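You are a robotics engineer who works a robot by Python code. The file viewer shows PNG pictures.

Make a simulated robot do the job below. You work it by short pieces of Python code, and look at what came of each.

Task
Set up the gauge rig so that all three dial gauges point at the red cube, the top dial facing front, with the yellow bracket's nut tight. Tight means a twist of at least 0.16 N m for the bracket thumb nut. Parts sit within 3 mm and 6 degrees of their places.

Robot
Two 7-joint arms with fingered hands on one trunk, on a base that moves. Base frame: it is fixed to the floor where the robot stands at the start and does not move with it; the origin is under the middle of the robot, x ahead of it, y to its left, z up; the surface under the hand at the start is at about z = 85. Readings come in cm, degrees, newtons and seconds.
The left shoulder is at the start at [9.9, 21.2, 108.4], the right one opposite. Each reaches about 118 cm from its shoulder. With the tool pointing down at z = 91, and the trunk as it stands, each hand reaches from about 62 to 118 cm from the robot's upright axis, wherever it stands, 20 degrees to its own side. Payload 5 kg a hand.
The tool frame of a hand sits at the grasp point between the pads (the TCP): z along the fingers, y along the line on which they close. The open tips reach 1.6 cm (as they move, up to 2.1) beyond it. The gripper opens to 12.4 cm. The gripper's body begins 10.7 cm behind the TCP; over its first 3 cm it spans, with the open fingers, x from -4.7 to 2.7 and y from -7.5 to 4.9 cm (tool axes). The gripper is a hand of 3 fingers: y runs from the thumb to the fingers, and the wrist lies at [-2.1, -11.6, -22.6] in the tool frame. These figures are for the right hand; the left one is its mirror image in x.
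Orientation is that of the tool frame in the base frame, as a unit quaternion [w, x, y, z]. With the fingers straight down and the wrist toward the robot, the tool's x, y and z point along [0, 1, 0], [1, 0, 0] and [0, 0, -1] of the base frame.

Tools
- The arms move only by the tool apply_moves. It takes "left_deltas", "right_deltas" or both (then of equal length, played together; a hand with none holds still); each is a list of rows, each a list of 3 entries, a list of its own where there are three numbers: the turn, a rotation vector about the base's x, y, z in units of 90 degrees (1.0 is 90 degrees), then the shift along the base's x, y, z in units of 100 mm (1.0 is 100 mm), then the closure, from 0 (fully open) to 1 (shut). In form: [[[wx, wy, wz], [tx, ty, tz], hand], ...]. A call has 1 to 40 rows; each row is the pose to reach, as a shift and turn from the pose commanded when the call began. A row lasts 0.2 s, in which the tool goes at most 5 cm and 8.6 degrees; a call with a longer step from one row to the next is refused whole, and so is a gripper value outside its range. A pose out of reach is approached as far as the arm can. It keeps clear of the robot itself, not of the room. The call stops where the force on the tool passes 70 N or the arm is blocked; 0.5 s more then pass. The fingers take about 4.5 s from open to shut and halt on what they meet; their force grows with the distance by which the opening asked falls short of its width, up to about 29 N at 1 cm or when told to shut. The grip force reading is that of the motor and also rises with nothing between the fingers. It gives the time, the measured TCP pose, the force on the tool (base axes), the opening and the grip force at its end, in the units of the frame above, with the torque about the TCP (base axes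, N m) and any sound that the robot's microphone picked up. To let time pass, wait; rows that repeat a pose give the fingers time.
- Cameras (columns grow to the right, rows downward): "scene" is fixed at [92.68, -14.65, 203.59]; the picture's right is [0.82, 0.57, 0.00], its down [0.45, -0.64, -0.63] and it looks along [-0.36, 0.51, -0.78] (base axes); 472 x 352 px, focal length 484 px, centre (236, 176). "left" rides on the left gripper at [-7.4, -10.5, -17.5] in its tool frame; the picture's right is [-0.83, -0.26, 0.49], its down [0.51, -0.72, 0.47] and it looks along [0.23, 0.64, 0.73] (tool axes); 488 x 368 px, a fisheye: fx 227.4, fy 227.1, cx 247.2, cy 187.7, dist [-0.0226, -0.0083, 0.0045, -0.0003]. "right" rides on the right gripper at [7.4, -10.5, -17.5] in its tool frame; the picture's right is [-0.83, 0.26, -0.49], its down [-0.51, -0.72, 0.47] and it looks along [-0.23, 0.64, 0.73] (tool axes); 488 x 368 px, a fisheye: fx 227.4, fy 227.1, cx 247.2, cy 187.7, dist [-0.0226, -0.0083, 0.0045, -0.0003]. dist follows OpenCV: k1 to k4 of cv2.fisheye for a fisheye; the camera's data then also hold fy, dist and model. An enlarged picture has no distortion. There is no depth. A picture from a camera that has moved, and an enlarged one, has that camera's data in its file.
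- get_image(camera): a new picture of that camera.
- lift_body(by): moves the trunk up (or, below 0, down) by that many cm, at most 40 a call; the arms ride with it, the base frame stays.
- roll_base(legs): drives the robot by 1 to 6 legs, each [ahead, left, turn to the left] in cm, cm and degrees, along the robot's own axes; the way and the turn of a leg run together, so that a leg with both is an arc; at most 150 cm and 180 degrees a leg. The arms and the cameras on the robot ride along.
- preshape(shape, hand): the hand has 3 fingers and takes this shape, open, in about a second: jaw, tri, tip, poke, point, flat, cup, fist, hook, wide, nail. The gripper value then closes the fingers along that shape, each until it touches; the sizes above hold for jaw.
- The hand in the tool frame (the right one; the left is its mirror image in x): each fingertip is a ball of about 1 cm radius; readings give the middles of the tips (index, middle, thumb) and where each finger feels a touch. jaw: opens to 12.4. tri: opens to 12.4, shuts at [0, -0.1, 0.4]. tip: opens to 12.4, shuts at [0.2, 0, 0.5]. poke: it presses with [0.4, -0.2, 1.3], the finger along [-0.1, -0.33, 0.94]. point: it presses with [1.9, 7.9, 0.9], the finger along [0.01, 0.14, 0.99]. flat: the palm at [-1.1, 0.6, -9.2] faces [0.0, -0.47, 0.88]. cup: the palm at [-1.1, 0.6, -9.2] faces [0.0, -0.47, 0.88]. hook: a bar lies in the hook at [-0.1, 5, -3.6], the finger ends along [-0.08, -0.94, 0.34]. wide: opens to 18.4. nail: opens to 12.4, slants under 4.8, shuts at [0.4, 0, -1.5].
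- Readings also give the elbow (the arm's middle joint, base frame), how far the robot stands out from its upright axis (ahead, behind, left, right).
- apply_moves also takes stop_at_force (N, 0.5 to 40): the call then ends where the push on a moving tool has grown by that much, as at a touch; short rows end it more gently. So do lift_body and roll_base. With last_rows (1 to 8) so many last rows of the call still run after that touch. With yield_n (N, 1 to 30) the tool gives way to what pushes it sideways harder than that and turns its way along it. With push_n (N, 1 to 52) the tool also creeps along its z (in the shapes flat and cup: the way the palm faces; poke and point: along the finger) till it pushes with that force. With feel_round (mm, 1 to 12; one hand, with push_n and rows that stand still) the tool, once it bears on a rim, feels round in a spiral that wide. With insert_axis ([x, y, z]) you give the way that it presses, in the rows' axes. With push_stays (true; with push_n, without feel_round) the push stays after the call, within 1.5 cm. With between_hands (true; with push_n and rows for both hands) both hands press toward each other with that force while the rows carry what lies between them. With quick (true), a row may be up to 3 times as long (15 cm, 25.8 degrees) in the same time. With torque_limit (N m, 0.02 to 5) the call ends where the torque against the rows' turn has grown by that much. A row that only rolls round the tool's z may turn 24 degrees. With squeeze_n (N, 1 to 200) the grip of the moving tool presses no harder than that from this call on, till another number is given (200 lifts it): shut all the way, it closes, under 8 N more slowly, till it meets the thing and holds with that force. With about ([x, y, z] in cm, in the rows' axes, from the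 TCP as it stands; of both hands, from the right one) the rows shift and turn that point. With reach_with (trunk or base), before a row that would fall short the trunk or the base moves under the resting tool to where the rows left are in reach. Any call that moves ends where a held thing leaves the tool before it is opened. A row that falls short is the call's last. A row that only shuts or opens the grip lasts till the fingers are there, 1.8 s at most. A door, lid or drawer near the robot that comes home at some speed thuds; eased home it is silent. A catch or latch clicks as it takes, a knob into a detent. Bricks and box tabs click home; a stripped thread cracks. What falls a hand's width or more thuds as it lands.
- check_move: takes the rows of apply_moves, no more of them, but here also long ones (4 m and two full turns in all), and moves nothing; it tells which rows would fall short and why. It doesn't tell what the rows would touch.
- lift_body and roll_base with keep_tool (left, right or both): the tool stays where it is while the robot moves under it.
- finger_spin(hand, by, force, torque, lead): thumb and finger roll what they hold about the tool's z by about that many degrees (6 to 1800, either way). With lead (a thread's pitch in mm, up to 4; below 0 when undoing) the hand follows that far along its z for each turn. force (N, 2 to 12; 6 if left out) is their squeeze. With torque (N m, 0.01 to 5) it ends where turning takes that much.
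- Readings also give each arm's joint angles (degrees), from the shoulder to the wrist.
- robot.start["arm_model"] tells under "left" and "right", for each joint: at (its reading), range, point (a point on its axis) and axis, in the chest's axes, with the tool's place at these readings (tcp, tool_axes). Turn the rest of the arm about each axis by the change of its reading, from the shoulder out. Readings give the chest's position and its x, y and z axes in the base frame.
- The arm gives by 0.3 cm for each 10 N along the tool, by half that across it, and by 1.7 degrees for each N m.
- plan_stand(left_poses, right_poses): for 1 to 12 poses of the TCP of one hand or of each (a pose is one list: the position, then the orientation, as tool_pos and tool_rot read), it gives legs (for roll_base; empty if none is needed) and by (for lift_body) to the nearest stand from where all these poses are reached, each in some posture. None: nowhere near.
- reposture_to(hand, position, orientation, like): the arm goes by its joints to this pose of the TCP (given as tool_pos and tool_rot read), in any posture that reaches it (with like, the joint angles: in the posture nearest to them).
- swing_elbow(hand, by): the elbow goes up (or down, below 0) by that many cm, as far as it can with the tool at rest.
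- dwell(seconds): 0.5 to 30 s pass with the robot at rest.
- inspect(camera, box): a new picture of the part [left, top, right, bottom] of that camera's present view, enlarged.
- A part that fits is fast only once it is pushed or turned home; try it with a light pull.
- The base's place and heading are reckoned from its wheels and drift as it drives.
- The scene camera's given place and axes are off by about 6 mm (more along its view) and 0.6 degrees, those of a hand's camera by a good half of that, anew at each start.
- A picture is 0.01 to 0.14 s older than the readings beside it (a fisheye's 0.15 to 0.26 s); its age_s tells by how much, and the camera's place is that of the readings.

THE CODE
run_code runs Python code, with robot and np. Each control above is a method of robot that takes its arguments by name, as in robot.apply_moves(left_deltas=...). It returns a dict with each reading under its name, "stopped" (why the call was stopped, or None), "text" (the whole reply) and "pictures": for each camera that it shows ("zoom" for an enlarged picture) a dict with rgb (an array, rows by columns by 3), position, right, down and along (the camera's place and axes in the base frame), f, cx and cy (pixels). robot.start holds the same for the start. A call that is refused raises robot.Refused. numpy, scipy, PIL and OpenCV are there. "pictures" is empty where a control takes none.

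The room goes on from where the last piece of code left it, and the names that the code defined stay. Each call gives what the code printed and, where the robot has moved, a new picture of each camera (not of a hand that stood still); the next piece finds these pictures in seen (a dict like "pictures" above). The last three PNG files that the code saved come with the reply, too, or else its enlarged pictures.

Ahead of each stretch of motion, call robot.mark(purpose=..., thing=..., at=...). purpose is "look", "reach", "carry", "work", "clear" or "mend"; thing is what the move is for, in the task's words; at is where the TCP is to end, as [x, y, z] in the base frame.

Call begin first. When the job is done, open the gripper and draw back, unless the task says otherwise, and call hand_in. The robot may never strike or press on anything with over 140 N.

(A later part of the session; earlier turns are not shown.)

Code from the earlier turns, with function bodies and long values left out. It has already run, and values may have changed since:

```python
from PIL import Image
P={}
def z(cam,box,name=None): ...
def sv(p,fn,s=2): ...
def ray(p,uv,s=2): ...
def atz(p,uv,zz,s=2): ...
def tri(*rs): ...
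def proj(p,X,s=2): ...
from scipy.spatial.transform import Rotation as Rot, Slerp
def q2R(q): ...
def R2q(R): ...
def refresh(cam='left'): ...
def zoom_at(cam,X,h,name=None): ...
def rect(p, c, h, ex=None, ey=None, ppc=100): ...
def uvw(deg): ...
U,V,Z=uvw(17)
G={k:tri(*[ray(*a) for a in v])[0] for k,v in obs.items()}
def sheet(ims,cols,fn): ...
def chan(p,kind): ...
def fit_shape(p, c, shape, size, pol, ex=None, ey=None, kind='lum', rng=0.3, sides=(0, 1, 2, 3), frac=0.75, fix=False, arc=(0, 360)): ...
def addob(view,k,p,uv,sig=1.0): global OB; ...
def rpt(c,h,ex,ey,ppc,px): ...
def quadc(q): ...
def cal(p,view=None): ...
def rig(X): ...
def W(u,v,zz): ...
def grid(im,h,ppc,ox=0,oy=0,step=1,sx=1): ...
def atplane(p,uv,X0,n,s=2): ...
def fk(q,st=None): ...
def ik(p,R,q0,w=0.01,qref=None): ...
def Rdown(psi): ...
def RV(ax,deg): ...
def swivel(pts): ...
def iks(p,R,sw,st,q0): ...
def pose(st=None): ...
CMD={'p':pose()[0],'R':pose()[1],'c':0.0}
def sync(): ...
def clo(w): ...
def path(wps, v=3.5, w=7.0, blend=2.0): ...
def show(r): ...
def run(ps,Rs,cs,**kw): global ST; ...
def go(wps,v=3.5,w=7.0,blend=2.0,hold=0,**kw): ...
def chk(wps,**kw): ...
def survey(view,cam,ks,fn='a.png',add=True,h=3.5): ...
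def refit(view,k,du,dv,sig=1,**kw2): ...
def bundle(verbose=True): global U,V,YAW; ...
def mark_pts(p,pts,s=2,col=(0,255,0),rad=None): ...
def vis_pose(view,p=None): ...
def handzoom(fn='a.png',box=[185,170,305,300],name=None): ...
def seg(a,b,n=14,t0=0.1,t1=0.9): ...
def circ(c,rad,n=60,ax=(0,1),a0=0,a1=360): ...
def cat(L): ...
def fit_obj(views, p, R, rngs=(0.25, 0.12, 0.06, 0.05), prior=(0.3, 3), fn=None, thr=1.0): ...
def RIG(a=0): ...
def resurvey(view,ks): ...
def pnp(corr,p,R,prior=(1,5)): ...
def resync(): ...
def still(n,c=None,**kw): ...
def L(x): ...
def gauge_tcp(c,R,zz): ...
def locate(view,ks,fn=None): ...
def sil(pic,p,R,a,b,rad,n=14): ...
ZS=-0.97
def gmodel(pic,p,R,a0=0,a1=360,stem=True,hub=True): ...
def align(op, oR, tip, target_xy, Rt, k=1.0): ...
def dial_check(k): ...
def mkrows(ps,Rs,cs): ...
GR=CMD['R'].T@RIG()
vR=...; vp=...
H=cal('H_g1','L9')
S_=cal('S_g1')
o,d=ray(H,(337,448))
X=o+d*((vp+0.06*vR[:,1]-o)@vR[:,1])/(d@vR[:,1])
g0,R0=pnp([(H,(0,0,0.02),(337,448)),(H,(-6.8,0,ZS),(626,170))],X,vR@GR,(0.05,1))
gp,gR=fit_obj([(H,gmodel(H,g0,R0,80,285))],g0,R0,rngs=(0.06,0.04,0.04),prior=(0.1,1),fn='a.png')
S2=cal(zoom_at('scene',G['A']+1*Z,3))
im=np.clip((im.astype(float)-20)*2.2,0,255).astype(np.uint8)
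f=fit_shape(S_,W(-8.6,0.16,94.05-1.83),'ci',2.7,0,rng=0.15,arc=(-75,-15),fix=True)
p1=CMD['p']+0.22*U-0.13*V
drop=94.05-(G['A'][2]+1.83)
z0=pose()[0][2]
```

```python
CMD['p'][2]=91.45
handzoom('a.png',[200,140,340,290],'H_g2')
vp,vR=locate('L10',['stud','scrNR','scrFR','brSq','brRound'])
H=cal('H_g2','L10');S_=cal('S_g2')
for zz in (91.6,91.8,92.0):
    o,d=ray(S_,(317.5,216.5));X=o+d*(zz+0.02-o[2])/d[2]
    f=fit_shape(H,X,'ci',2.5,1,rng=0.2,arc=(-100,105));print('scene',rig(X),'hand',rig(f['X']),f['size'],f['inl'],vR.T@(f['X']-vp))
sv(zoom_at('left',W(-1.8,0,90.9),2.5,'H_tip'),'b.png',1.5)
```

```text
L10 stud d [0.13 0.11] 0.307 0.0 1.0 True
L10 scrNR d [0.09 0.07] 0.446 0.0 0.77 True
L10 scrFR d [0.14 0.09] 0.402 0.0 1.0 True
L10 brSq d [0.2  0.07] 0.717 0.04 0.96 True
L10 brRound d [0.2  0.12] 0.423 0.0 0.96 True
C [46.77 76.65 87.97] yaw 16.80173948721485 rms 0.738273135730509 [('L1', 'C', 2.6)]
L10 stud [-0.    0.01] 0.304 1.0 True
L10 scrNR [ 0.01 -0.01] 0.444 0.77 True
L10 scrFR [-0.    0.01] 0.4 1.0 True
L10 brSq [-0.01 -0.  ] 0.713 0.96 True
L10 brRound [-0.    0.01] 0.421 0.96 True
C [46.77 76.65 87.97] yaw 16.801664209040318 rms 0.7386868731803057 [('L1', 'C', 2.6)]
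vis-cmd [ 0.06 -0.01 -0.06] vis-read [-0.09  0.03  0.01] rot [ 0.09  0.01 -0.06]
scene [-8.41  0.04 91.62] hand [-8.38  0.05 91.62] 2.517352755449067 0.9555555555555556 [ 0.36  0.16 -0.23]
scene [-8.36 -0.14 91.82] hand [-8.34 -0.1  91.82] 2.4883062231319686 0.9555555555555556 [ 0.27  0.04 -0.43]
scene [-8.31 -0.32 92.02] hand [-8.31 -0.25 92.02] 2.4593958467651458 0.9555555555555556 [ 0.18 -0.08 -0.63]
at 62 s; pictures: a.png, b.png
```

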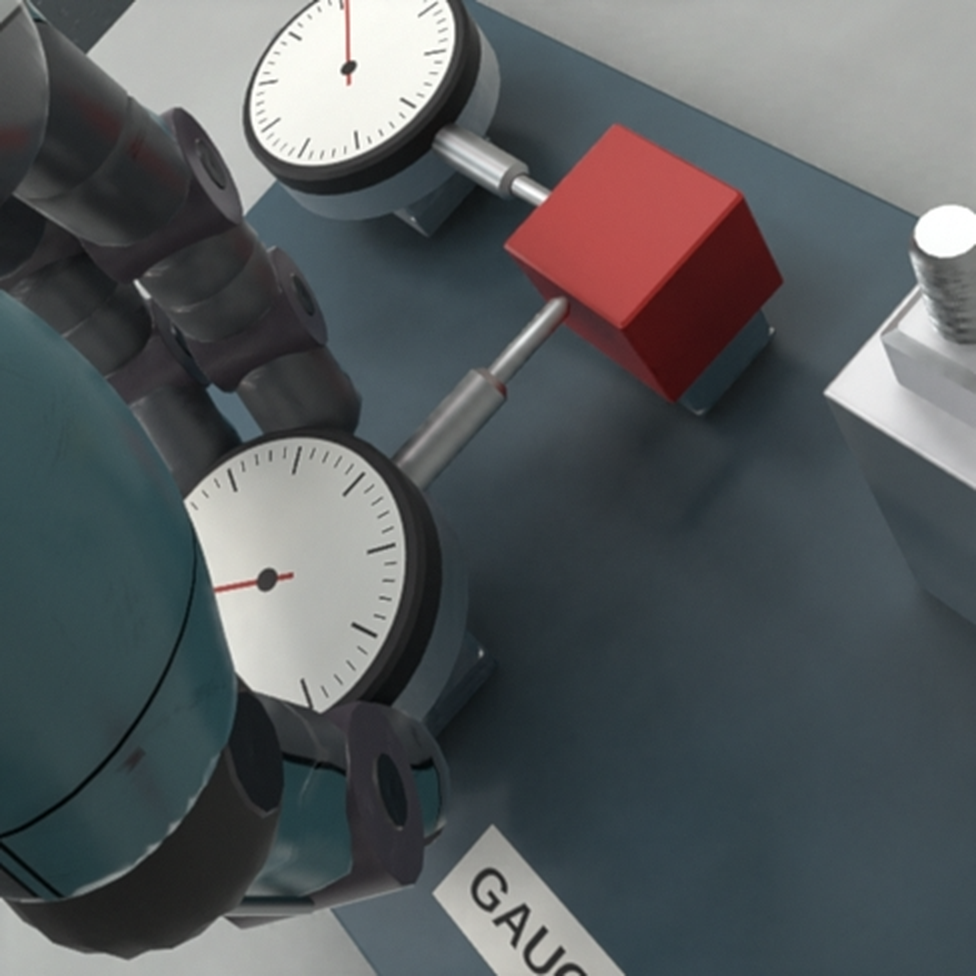

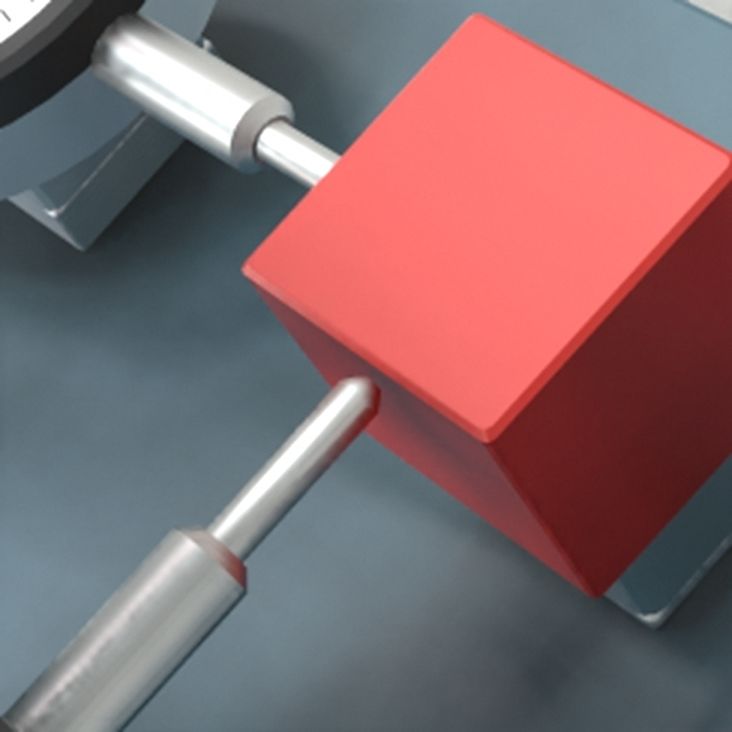

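```python
CMD['p']=np.r_[CMD['p'][:2],vp[2]]
p1=CMD['p']+0.08*V-0.02*U;z0=pose()[0][2]
r=go([(p1-0.05*Z,None,None),(p1-1.45*Z,None,None)],v=0.2,blend=1,stop_at_force=7)
print('went',z0-pose()[0][2])
if r['stopped']: resync()
```

```text
t 64.2 stop None | rig [-7.89 -0.25 90.28] err [ 0.31 -0.02  0.34] [ 0.05 -0.06 -0.03]
 F(uvz) [ 0.33 -0.62  2.1 ] T [ 0.05 -0.06 -0.02] open 4.78 gf 17.9 tips [[-0.87, 3.3, 0.55], [1.58, 3.45, 0.46], [0.0, -3.42, 0.26]]
 q [-2.1, 42.4, 38.2, 116.2, 15.2, -100.1, 66.7] elbow [-55.81  -5.82  98.4 ] chest [3.27, 0.02, 131.19]
 > left_touch: [[-0.65, 2.71, 0.51], [1.38, 2.78, 0.44], [0.24, -2.6, 0.26]]
 > left joints allow a turn about the tool's z of: [250.0, -20.0]
went 1.0999999999999943
at 64 s; pictures: scene, left
```

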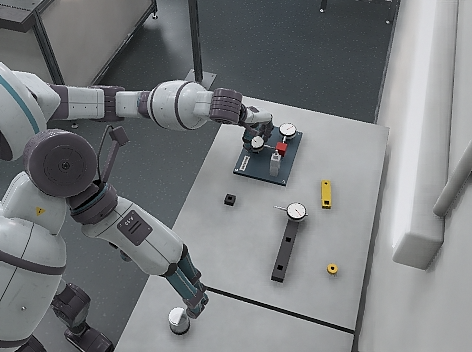

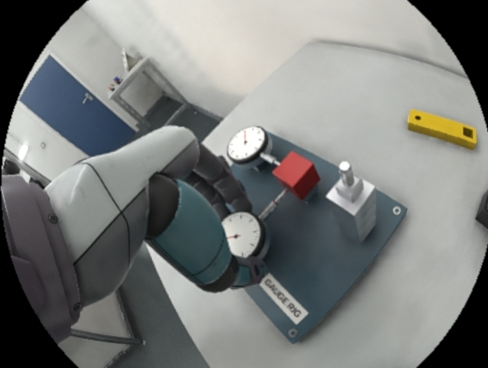

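```python
robot.mark(purpose='work',thing='dial gauge for the front socket',at=L(CMD['p']))
r=still(5,push_n=9)
dial_check('A')
print(rig(G['brSq']),rig(G['brRound']),np.linalg.norm(G['brSq']-G['brRound']),rig(G['stud']))
d=G['brRound']-G['brSq'];BRA=np.degrees(np.arctan2(d@V,d@U));print(BRA)
p=cal('L10_stud','L10');p2=cal('L4_stud','L4')
sheet([grid(rect(p,W(0,-7.2,95.3),2.5,U,Z,100),2.5,100,0,95.3,0.5),grid(rect(p2,W(0,-7.2,95.3),2.5,-V,Z,100),2.5,100,0,95.3,0.5),grid(rect(p2,W(0,-7.2,93.65),2.5,-V,U,100),2.5,100,0,0,0.5),p['rgb'],p2['rgb'],P['L7_stud']['rgb']],3,'a.png')
```

```text
t 65.4 stop None | rig [-7.87 -0.26 90.23] err [ 0.33 -0.02  0.29] [ 0.16 -0.07 -0.03]
 F(uvz) [ 0.27 -0.5   6.9 ] T [0.03 0.01 0.02] open 4.78 gf 17.8 tips [[-0.87, 3.3, 0.55], [1.58, 3.45, 0.46], [0.0, -3.42, 0.26]]
 q [-2.1, 42.3, 38.2, 116.2, 15.0, -100.0, 66.7] elbow [-55.81  -5.82  98.4 ] chest [3.24, 0.07, 131.3]
 > left_mean force: [-0.33, -0.04, 6.39]
 > left_touch: [[-0.63, 2.52, 0.49], [1.44, 2.73, 0.38], [0.28, -2.55, 0.31]]
 > left joints allow a turn about the tool's z of: [250.0, -20.0]
dial [-8.38  0.03 90.39] 0.5333333333333333 if on the axis [-8.36  0.   90.43] wanted [-8.41  0.   90.39]
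[ 17.71 -13.52  86.38] [16.1  -6.5  86.38] 7.201279237891007 [ 0.   -7.2  96.76]
102.90697208306389
at 65 s; pictures: scene, a.png
```

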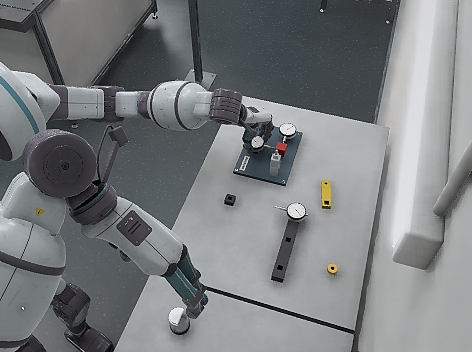

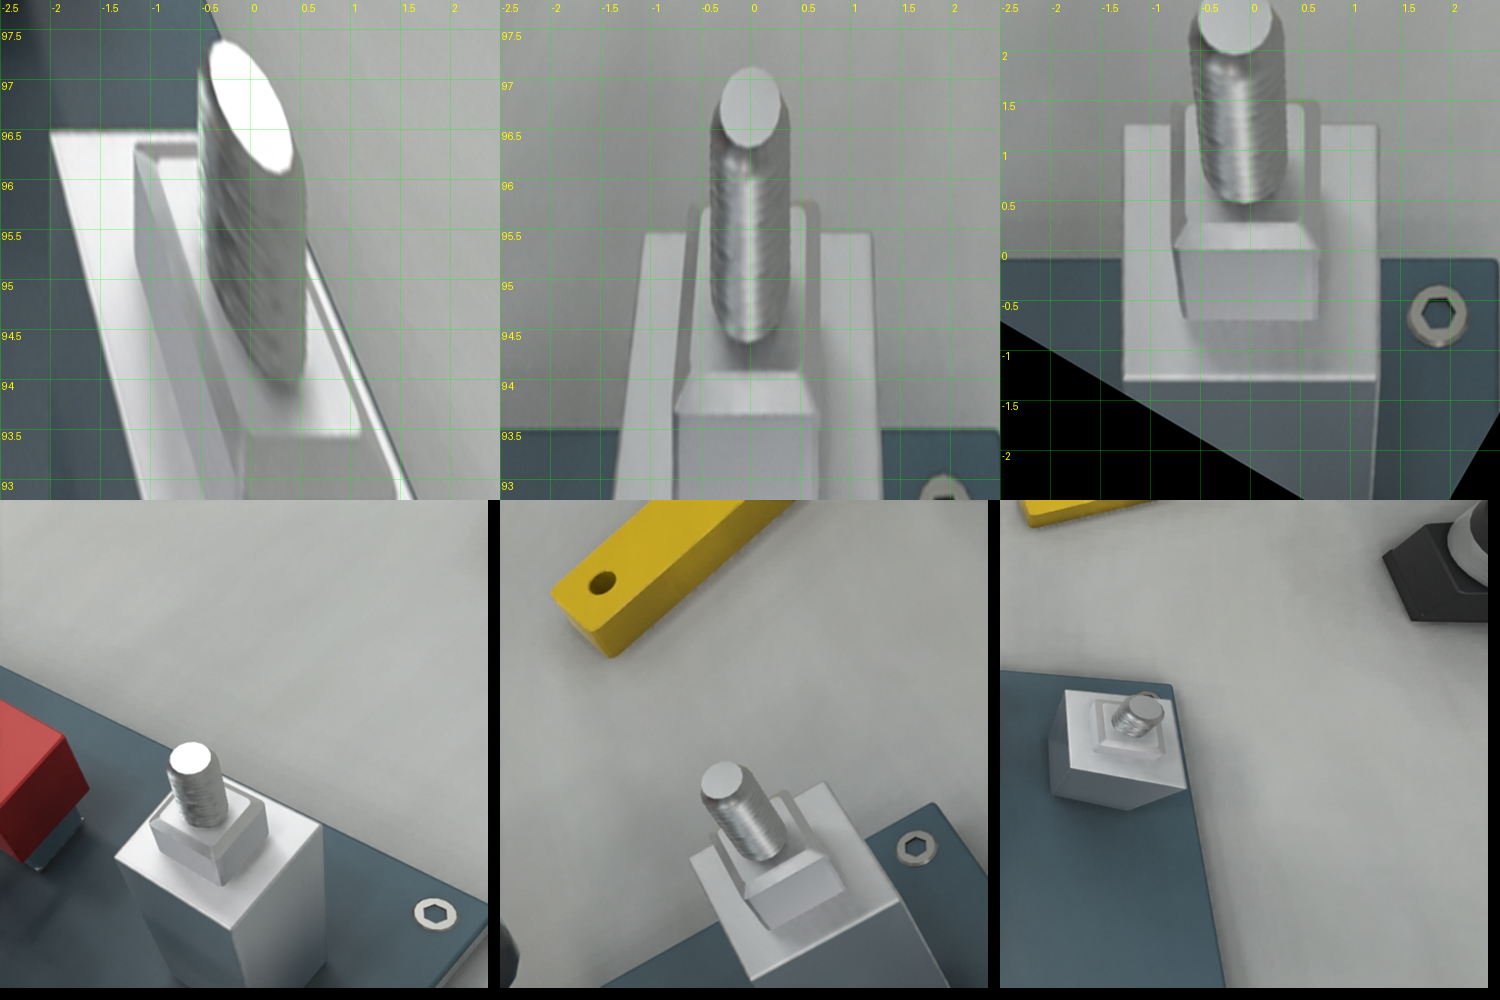

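```python
bd=(G['brRound']-G['brSq'])/7.2;Rb=Rdown(BRA-90)
bt=np.r_[(G['brSq']+1.0*bd)[:2],86.4]-0.05*Rb[:,1]
robot.mark(purpose='clear',thing='dial gauge for the front socket',at=L(CMD['p']+4*Z))
r=still(1,clo(6.6))
CMD['p']=np.r_[(0.5*(CMD['p']+pose()[0]))[:2],pose()[0][2]-0.45]
robot.mark(purpose='reach',thing='yellow bracket',at=L(bt))
wp=[(CMD['p']+7*Z,None,None),(W(0,-4,102),Rdown(45),clo(5.5)),(W(13,-10.5,101),Rdown(18),clo(4.6)),(bt+9*Z,Rb,clo(4.4)),(bt+3.5*Z,None,None)]
c_=chk(wp,w=8)
if 'every row is in reach' in c_['text']:
    r=go(wp,w=8)
    vp,vR=locate('L11',['stud','scrNR','scrFR','g1','brSq','brRound'],'b.png')
    handzoom('a.png',[170,150,320,310],'H_b0')
```

```text
t 67.7 stop None | rig [-7.83 -0.2  90.12] err [0.35 0.04 0.18] [ 0.16 -0.07 -0.03]
 F(uvz) [-0.24  0.59 -0.4 ] T [0.01 0.01 0.  ] open 6.49 gf 0.1 tips [[-0.96, 4.24, 0.49], [1.56, 4.32, 0.56], [0.0, -4.37, 0.28]]
 q [-2.0, 42.3, 38.2, 116.3, 15.0, -100.1, 66.7] elbow [-56.08  -5.54  98.21] chest [3.36, -0.06, 131.33]
 > left_mean force: [-0.44, 0.09, 0.11]
 > left joints allow a turn about the tool's z of: [250.0, -20.0]
15 every row is in reach
left fingertips at the last pose, as now bent (base frame): [[71.3, 70.9, 89.4], [70.2, 73.1, 89.4], [63.4, 67.5, 89.6]]
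t 71.2 stop None | rig [ 17.75 -12.64  90.11] err [0.33 0.01 0.21] [-0.1   0.06 -0.12]
 F(uvz) [ 0.03  0.1  -0.7 ] T [-0.    0.03  0.04] open 4.52 gf 0.1 tips [[-0.85, 3.11, 0.57], [1.58, 3.22, 0.53], [-0.01, -3.26, 0.29]]
 q [29.5, 57.0, 3.5, 90.1, 39.3, -69.1, 29.3] elbow [-36.99  -4.61 105.46] chest [3.38, -0.07, 131.31]
 > left joints allow a turn about the tool's z of: [170.0, -80.0]
L11 g1 d [0.1  0.12] 2.505 0.0 1.0 True
L11 brSq d [0.08 0.11] 0.723 0.3 0.89 True
L11 brRound d [-0.22  0.08] 0.482 0.0 0.46 False
C [46.76 76.67 87.97] yaw 16.835949768231213 rms 0.7303509293592937 [('L1', 'C', 2.6)]
L11 g1 [-0.  0.] 2.51 1.0 True
L11 brSq [-0. -0.] 0.724 0.89 True
L11 brRound [0.01 0.05] 0.408 0.47 False
C [46.76 76.67 87.97] yaw 16.83594589241567 rms 0.7303666104895423 [('L1', 'C', 2.6)]
vis-cmd [0.24 0.03 0.2 ] vis-read [-0.09  0.02 -0.01] rot [-0.01 -0.05 -0.  ]
at 71 s; pictures: scene, left, b.png, a.png
```

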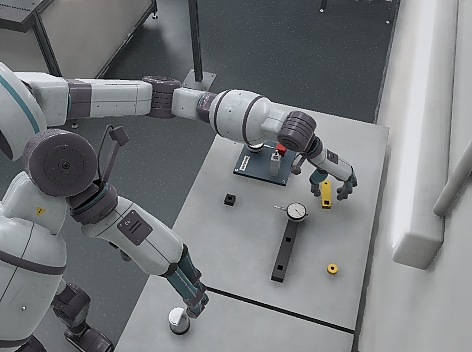

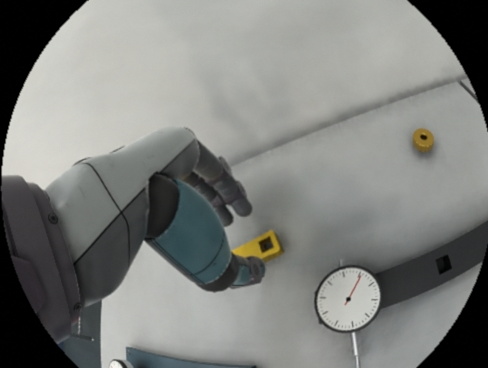

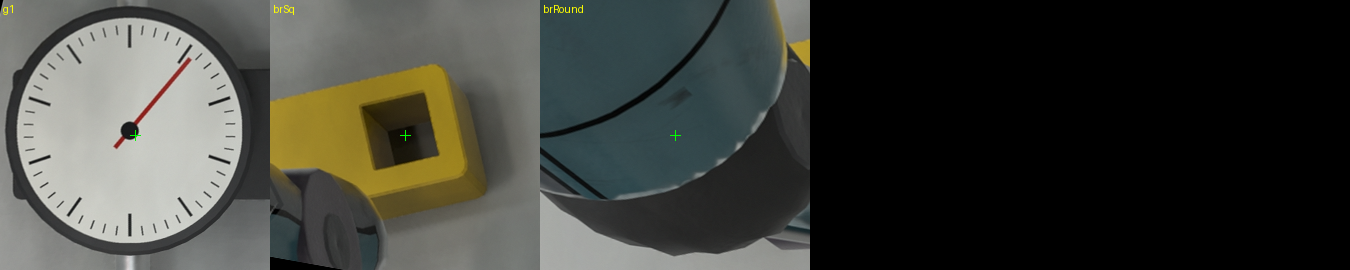

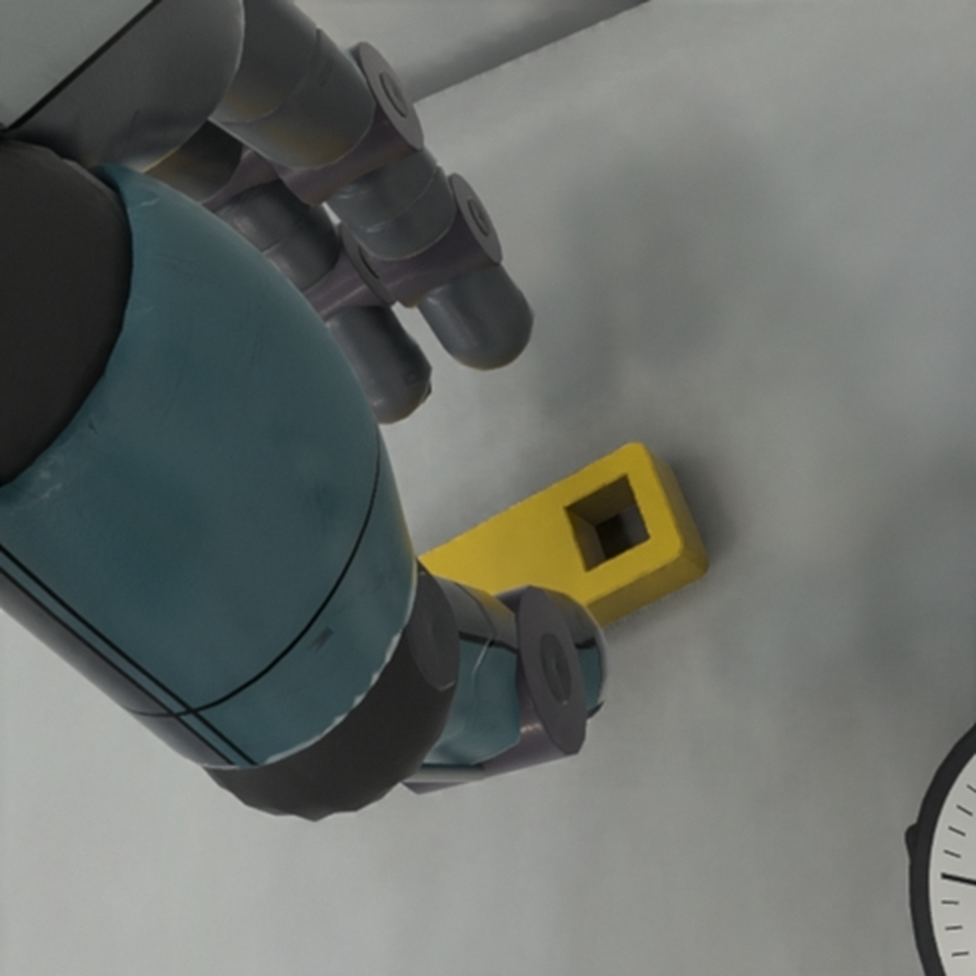

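```python
CMD['p'],CMD['R']=vp.copy(),vR.copy()
bd=(G['brRound']-G['brSq'])/7.2;Rb=Rdown(BRA-90)
bt=np.r_[(G['brSq']+1.0*bd)[:2],86.25]-0.05*Rb[:,1]
ps,Rs,cs=path([(bt+0.8*Z,Rb,clo(3.9))],v=1.0,blend=1)
for dz in (0.6,0.45,0.3,0.15,0.0): ps.append(bt+dz*Z);Rs.append(Rb);cs.append(cs[-1])
r=run(ps,Rs,cs,stop_at_force=3)
if r['stopped']: resync()
pg=CMD['p']+(0.04 if r['stopped'] else 0)*Z
if pg[2]<86.6:
    r=run([pg]*3,[CMD['R']]*3,[clo(2.9),1.0,1.0],squeeze_n=16)
handzoom('a.png',name='H_b1');sv(zoom_at('scene',CMD['p']+2*V,7),'b.png')
```

```text
t 74.0 stop stopped in row 10 (left hand): the force on the tool changed by as much as was asked; the commanded pose now lies on the row's line, as far along as the tool got | rig [ 17.37 -12.59  86.56] err [-0.05 -0.04  0.31] [-0.16 -0.04 -0.16]
 F(uvz) [ 0.1  -0.03 -0.1 ] T [-0.02  0.02 -0.02] open 4.04 gf 0.1 tips [[-0.76, 2.9, 0.58], [1.55, 2.95, 0.5], [0.08, -3.02, 0.32]]
 q [27.6, 55.5, 3.3, 88.9, 37.9, -66.2, 29.2] elbow [-37.68  -5.34 104.3 ] chest [3.37, -0.06, 131.3]
 > left_touch: [[-1.34, 3.0, 1.62], -, -]
 > left joints allow a turn about the tool's z of: [140.0, -90.0]
 > stopped in row 10 (left hand): the force on the tool changed by as much as was asked; the commanded pose now lies on the row's line, as far along as the tool got
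at 74 s; pictures: scene, left, a.png, b.png
```

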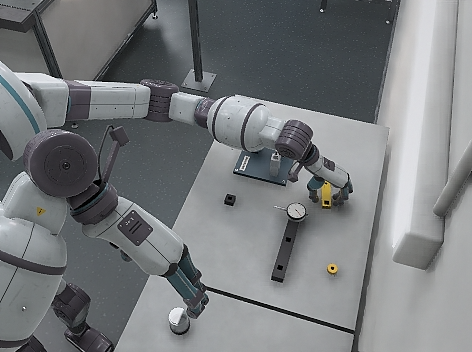

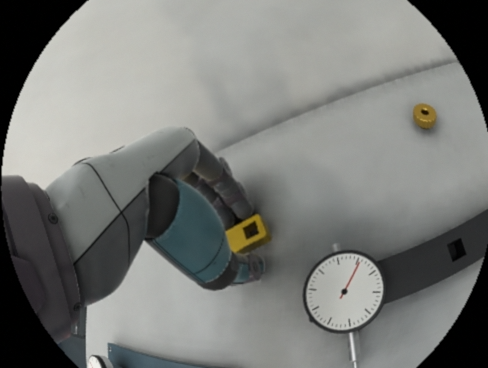

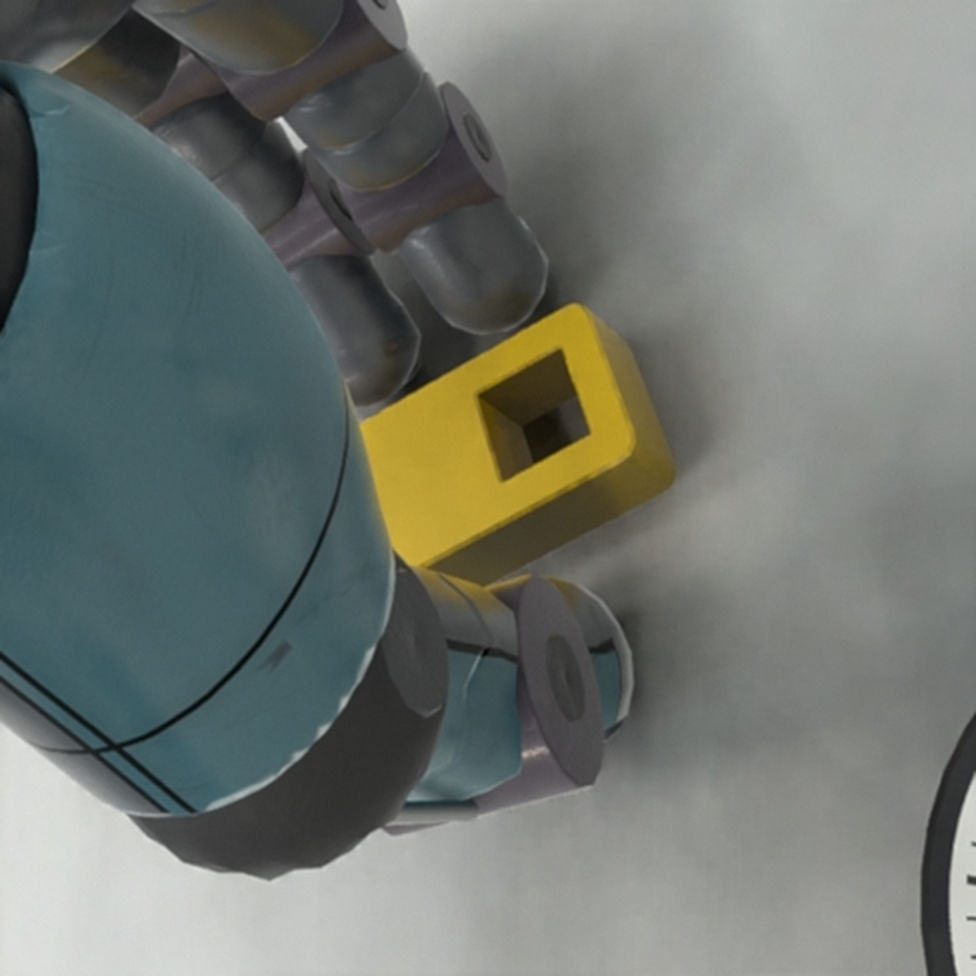

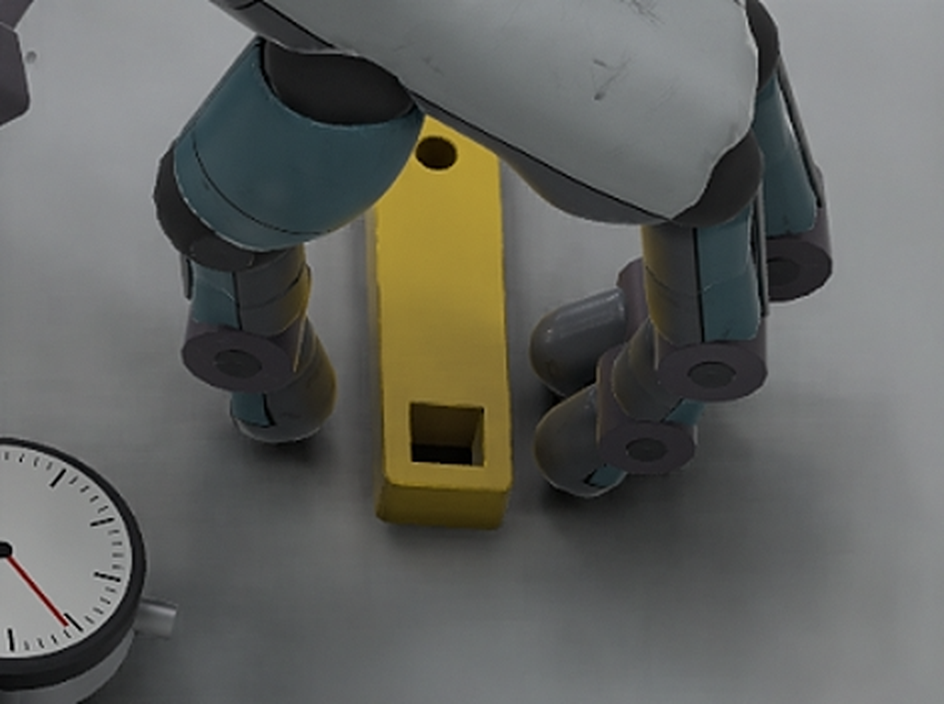

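```python
ax=-Rb[:,0]
dR=RV(ax,2.2)
print('thumb dz',(dR@(-3*Rb[:,1]))[2])
piv=CMD['p']+2.4*Rb[:,1]-0.5*Z
pg=piv+dR@(CMD['p']-piv)+0.05*Rb[:,1];Rg=dR@Rb
r=run([pg]*3,[Rg]*3,[clo(2.9),1.0,1.0],squeeze_n=16)
handzoom('a.png',name='H_b1');sv(zoom_at('scene',CMD['p']+2*V,7,'S_b1'),'b.png')
```

```text
thumb dz -0.11516342726255983
t 75.6 stop None | rig [ 17.27 -12.54  86.73] err [-0.19 -0.04  0.26] [-0.02  0.1  -0.16]
 F(uvz) [-2.17 -0.6   4.1 ] T [-0.07  0.14  0.01] open 2.12 gf 16.2 tips [[-0.93, 1.68, 0.45], [1.58, 1.87, 0.39], [-0.04, -2.3, 0.37]]
 q [25.9, 55.3, 4.3, 90.2, 36.3, -64.4, 30.0] elbow [-38.49  -4.97 103.97] chest [3.32, -0.1, 131.31]
 > left_mean force: [-1.51, -0.78, 4.15]
 > left_touch: [[-0.79, 0.95, 0.42], [1.56, 1.2, 0.4], [-0.25, -1.79, 0.55]]
 > left joints allow a turn about the tool's z of: [180.0, -90.0]
at 76 s; pictures: scene, left, a.png, b.png
```

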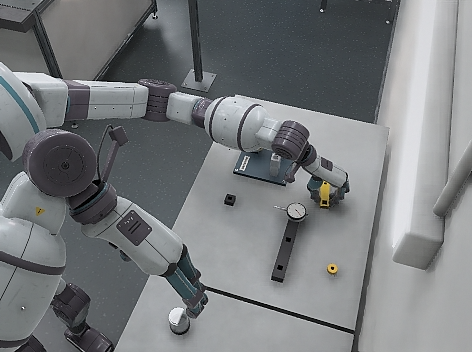

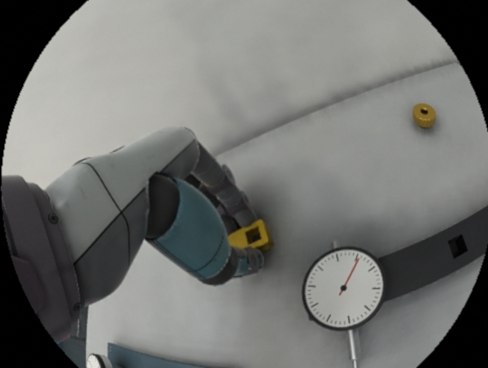

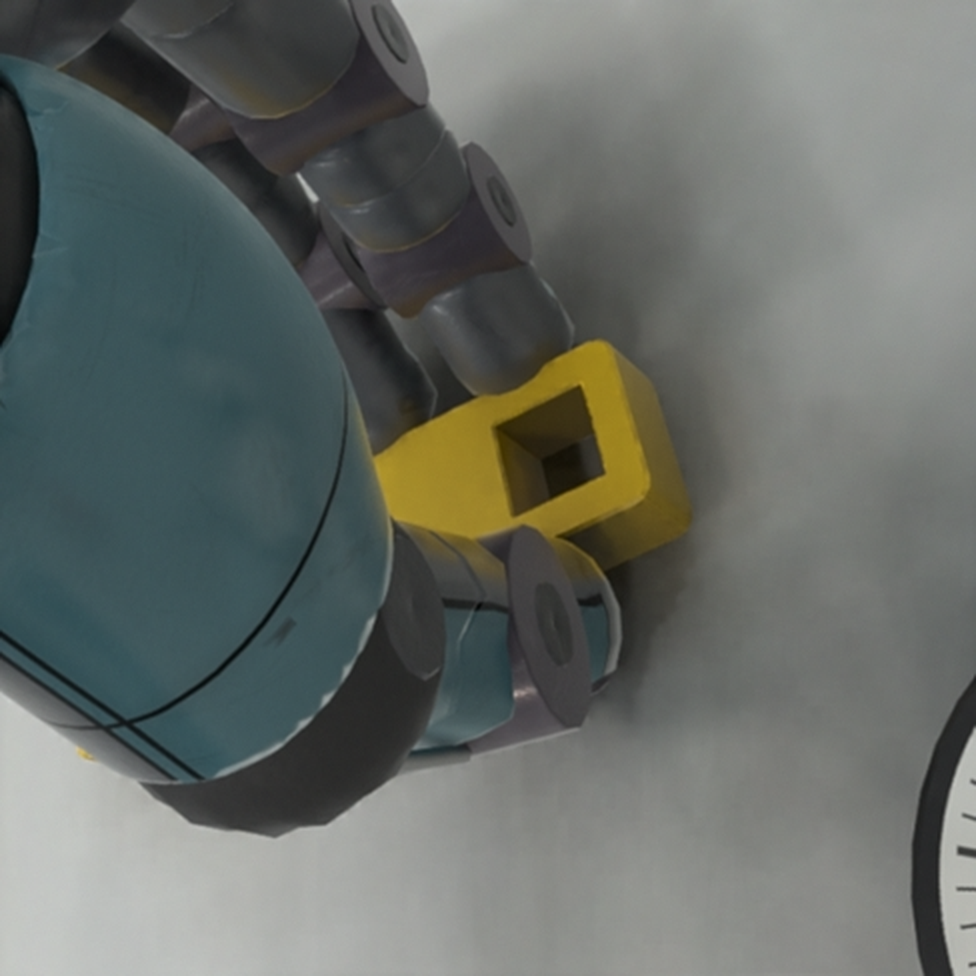

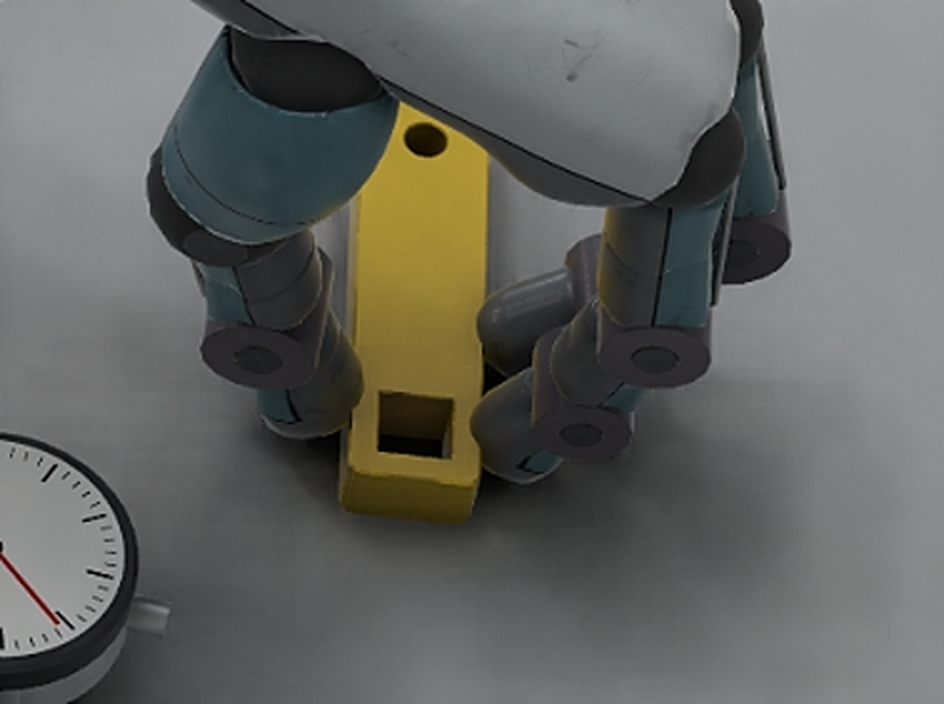

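```python
robot.mark(purpose='carry',thing='yellow bracket',at=L(W(0.3,-6.2,95.4)))
r=go([(CMD['p']+1.6*Z,None,None)],v=0.5,blend=1,hold=2)
handzoom('a.png',name='H_b2');sv(zoom_at('scene',CMD['p']+2*V,7,'S_b2'),'b.png')
```

```text
t 77.1 stop None | rig [ 17.42 -12.63  88.22] err [-0.02 -0.09  0.15] [ 0.12 -0.11 -0.16]
 F(uvz) [-0.43 -0.39 -0.8 ] T [-0.05  0.01 -0.01] open 2.0 gf 15.6 tips [[-0.93, 1.68, 0.45], [1.5, 1.93, 0.48], [-0.04, -2.3, 0.37]]
 q [26.2, 55.9, 4.8, 91.2, 36.7, -65.6, 30.3] elbow [-38.38  -4.67 104.47] chest [3.38, -0.05, 131.31]
 > left_mean force: [-0.03, -0.05, -1.02]
 > left_touch: [[-0.93, 1.04, 0.46], [1.64, 1.25, 0.52], [-0.08, -1.61, 0.39]]
 > left joints allow a turn about the tool's z of: [180.0, -90.0]
at 77 s; pictures: scene, left, a.png, b.png
```

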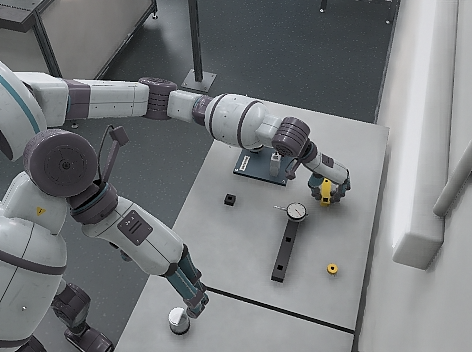

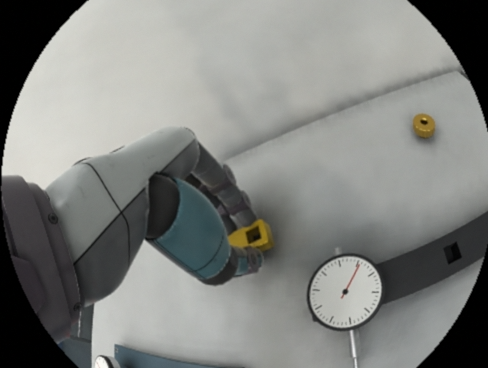

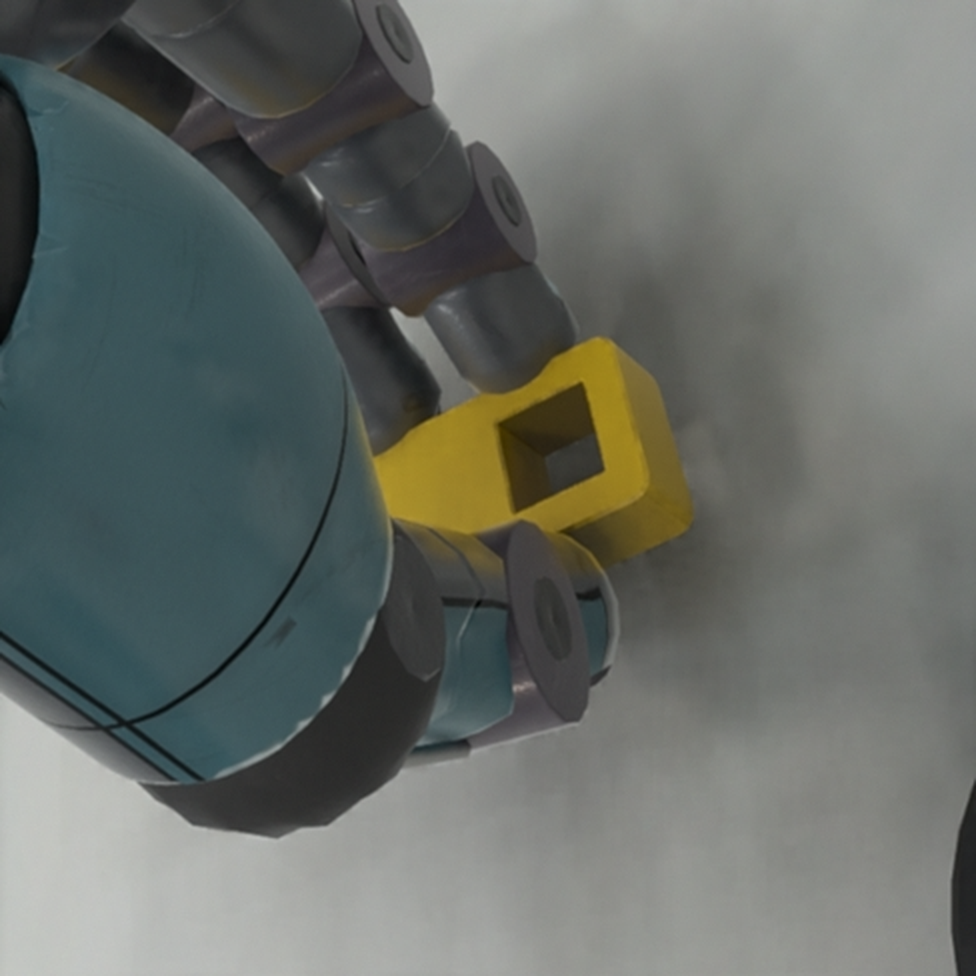

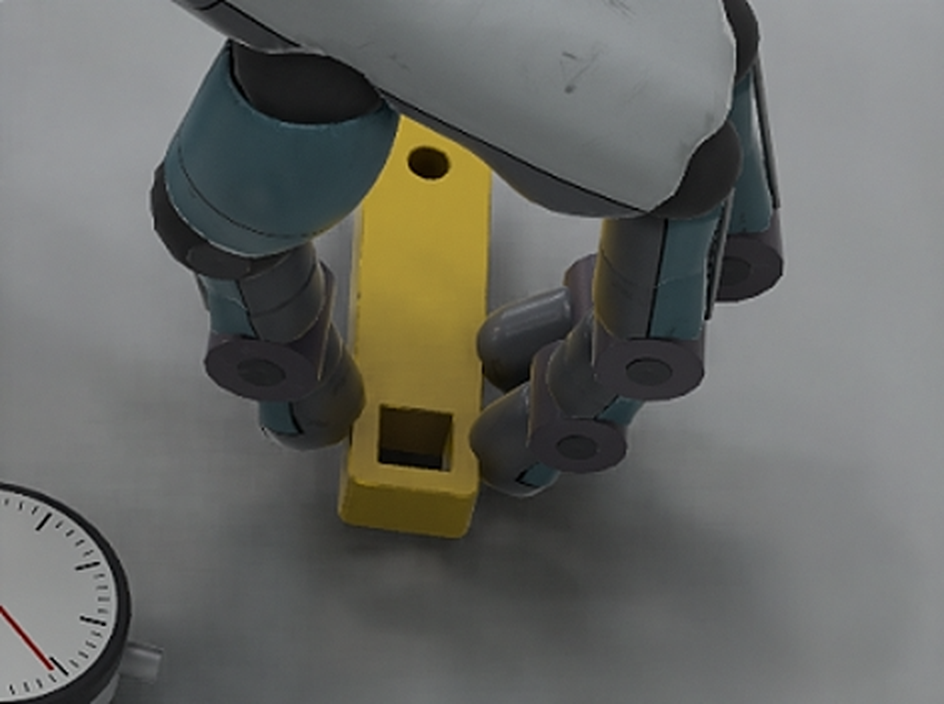

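```python
vp,vR=locate('L12',['g1'])
H=cal('H_b2','L12');S_=cal('S_b2');a=0.72
bp,bR=pnp([(H,(a,-a,0),(584,381)),(H,(a,a,0),(498,424)),(H,(-a,a,0),(515,514)),(H,(-a,-a,0),(605,471)),
 (S_,(-a,a,0),(380,404)),(S_,(a,a,0),(453,411)),(S_,(a,-a,0),(452,471)),(S_,(-a,-a,0),(379,465)),(S_,(0,7.2,0),(428.5,162))],W(17,-13.5,88),RIG(8),(1,8))
def sq(a,zz=0,n=10): return [seg((a,-a,zz),(a,a,zz),n),seg((a,a,zz),(-a,a,zz),n),seg((-a,a,zz),(-a,-a,zz),n),seg((-a,-a,zz),(a,-a,zz),n)]
brH=cat(sq(0.72));brS=cat(sq(0.73)+[circ((0,7.2,0),0.425,30)])
bp,bR=fit_obj([(H,brH),(S_,brS)],bp,bR,rngs=(0.08,0.05),fn='a.png')
print('turn',np.stack([U,V,Z])@np.degrees(Rot.from_matrix(bR@RIG().T).as_rotvec()),'in hand',vR.T@(bp-vp))
o,d=ray(H,(545,454))
for t in (1.4,1.5,1.6): print(t,proj(H,bp+bR@np.array([a,a,-t])))
```

```text
L12 g1 d [ 0.15 -0.07] 2.547 0.0 1.0 True
C [46.77 76.67 87.98] yaw 16.826092478194152 rms 0.7254746795870978 [('L1', 'C', 2.6)]
L12 g1 [0. 0.] 2.544 1.0 False
C [46.77 76.67 87.98] yaw 16.826091387934184 rms 0.7254747304462847 [('L1', 'C', 2.6)]
vis-cmd [-0.15 -0.1   0.14] vis-read [-0.13 -0.01 -0.02] rot [ 0.08 -0.08 -0.19]
pnp [ 17.24 -13.73  87.85] [-0.99  0.3   1.15] [-0.6  0.2 -0.5 -0.1  0.7 -0.1  0.7  0.1  0.7  0.3  0.2  1.4 -0.4 -0.1 -0.1 -1.7 -0.1 -0.3]
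fit rig [ 17.23 -13.74  87.87] turn(uvz) [-0.36 -0.34 -0.13] inl 0.92 sd [0.   0.01 0.01 0.26 0.47 0.07]
turn [-1.36  0.06  9.01] in hand [-1.1  -0.31  0.32]
1.4 [546.2  456.99]
1.5 [549.52 459.29]
1.6 [552.83 461.57]
at 77 s; pictures: a.png
```

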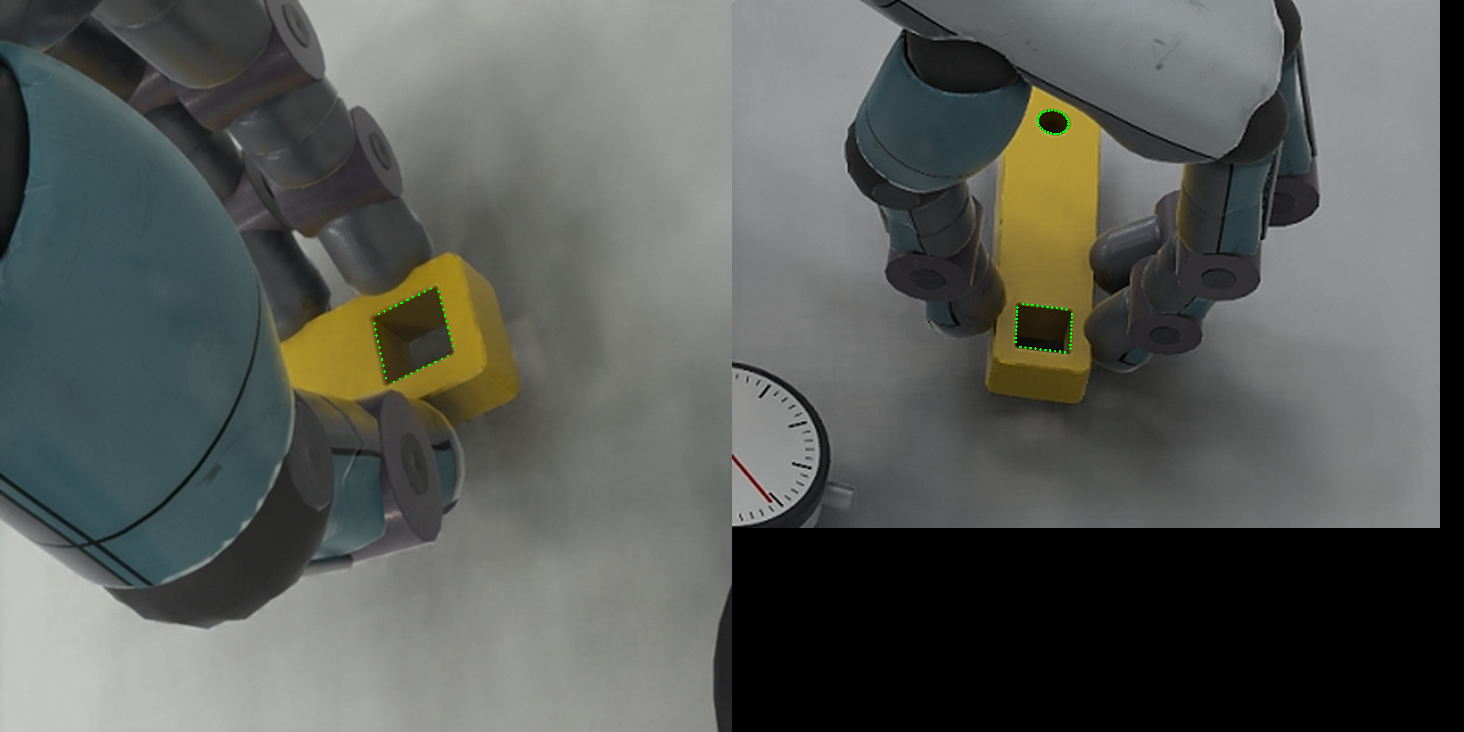

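```python
BP=vR.T@(bp-vp);BR=vR.T@bR
CMD['p'],CMD['R']=vp.copy(),vR.copy()
Rt=RIG()@BR.T;hov=W(0,-7.2,98.7)-Rt@BP
r=go([(W(15,-11.5,97),None,None),(W(8,-8.5,100.6),Rt,None),(hov+1.5*Z,None,None),(hov,None,None)],v=2.0,blend=2)
vp,vR=locate('L13',['scrNR','scrFR','g1'],None)
handzoom('a.png',name='H_b3');sv(zoom_at('scene',CMD['p']+1*V-1.5*Z,7,'S_b3'),'b.png')
print(rig(vp+vR@BP))
```

```text
t 80.7 stop None | rig [ 0.33 -6.02 99.05] err [ 0.08  0.1  -0.01] [-0.02  0.    0.11]
 F(uvz) [-0.23  0.28 -1.9 ] T [-0.01  0.01 -0.04] open 1.99 gf 16.5 tips [[-0.93, 1.68, 0.45], [1.5, 1.93, 0.48], [-0.12, -2.42, 0.39]]
 q [-3.0, 51.4, 44.8, 112.6, 50.6, -76.7, 12.4] elbow [-52.87  -1.01 104.01] chest [3.4, -0.04, 131.31]
 > left_touch: [[-0.9, 0.96, 0.47], [1.58, 1.06, 0.46], [-0.24, -1.61, 0.34]]
 > left joints allow a turn about the tool's z of: [190.0, -70.0]
L13 scrNR d [-0.03 -0.07] 0.399 0.0 0.77 True
L13 scrFR d [-0.11 -0.1 ] 0.396 0.0 0.99 True
L13 g1 d [-0.2  -0.04] 2.491 0.0 1.0 True
C [46.77 76.67 87.96] yaw 16.835784954498408 rms 0.7178879242745618 [('L1', 'C', 2.6)]
L13 scrNR [0.01 0.  ] 0.4 0.78 True
L13 scrFR [ 0. -0.] 0.398 0.99 True
L13 g1 [-0.  0.] 2.507 1.0 True
C [46.77 76.67 87.96] yaw 16.83575834067976 rms 0.7178795447770067 [('L1', 'C', 2.6)]
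vis-cmd [0.1  0.06 0.06] vis-read [ 0.02 -0.04  0.07] rot [ 0.02 -0.05  0.18]
[ 0.12 -7.17 98.76]
at 81 s; pictures: scene, left, a.png, b.png
```

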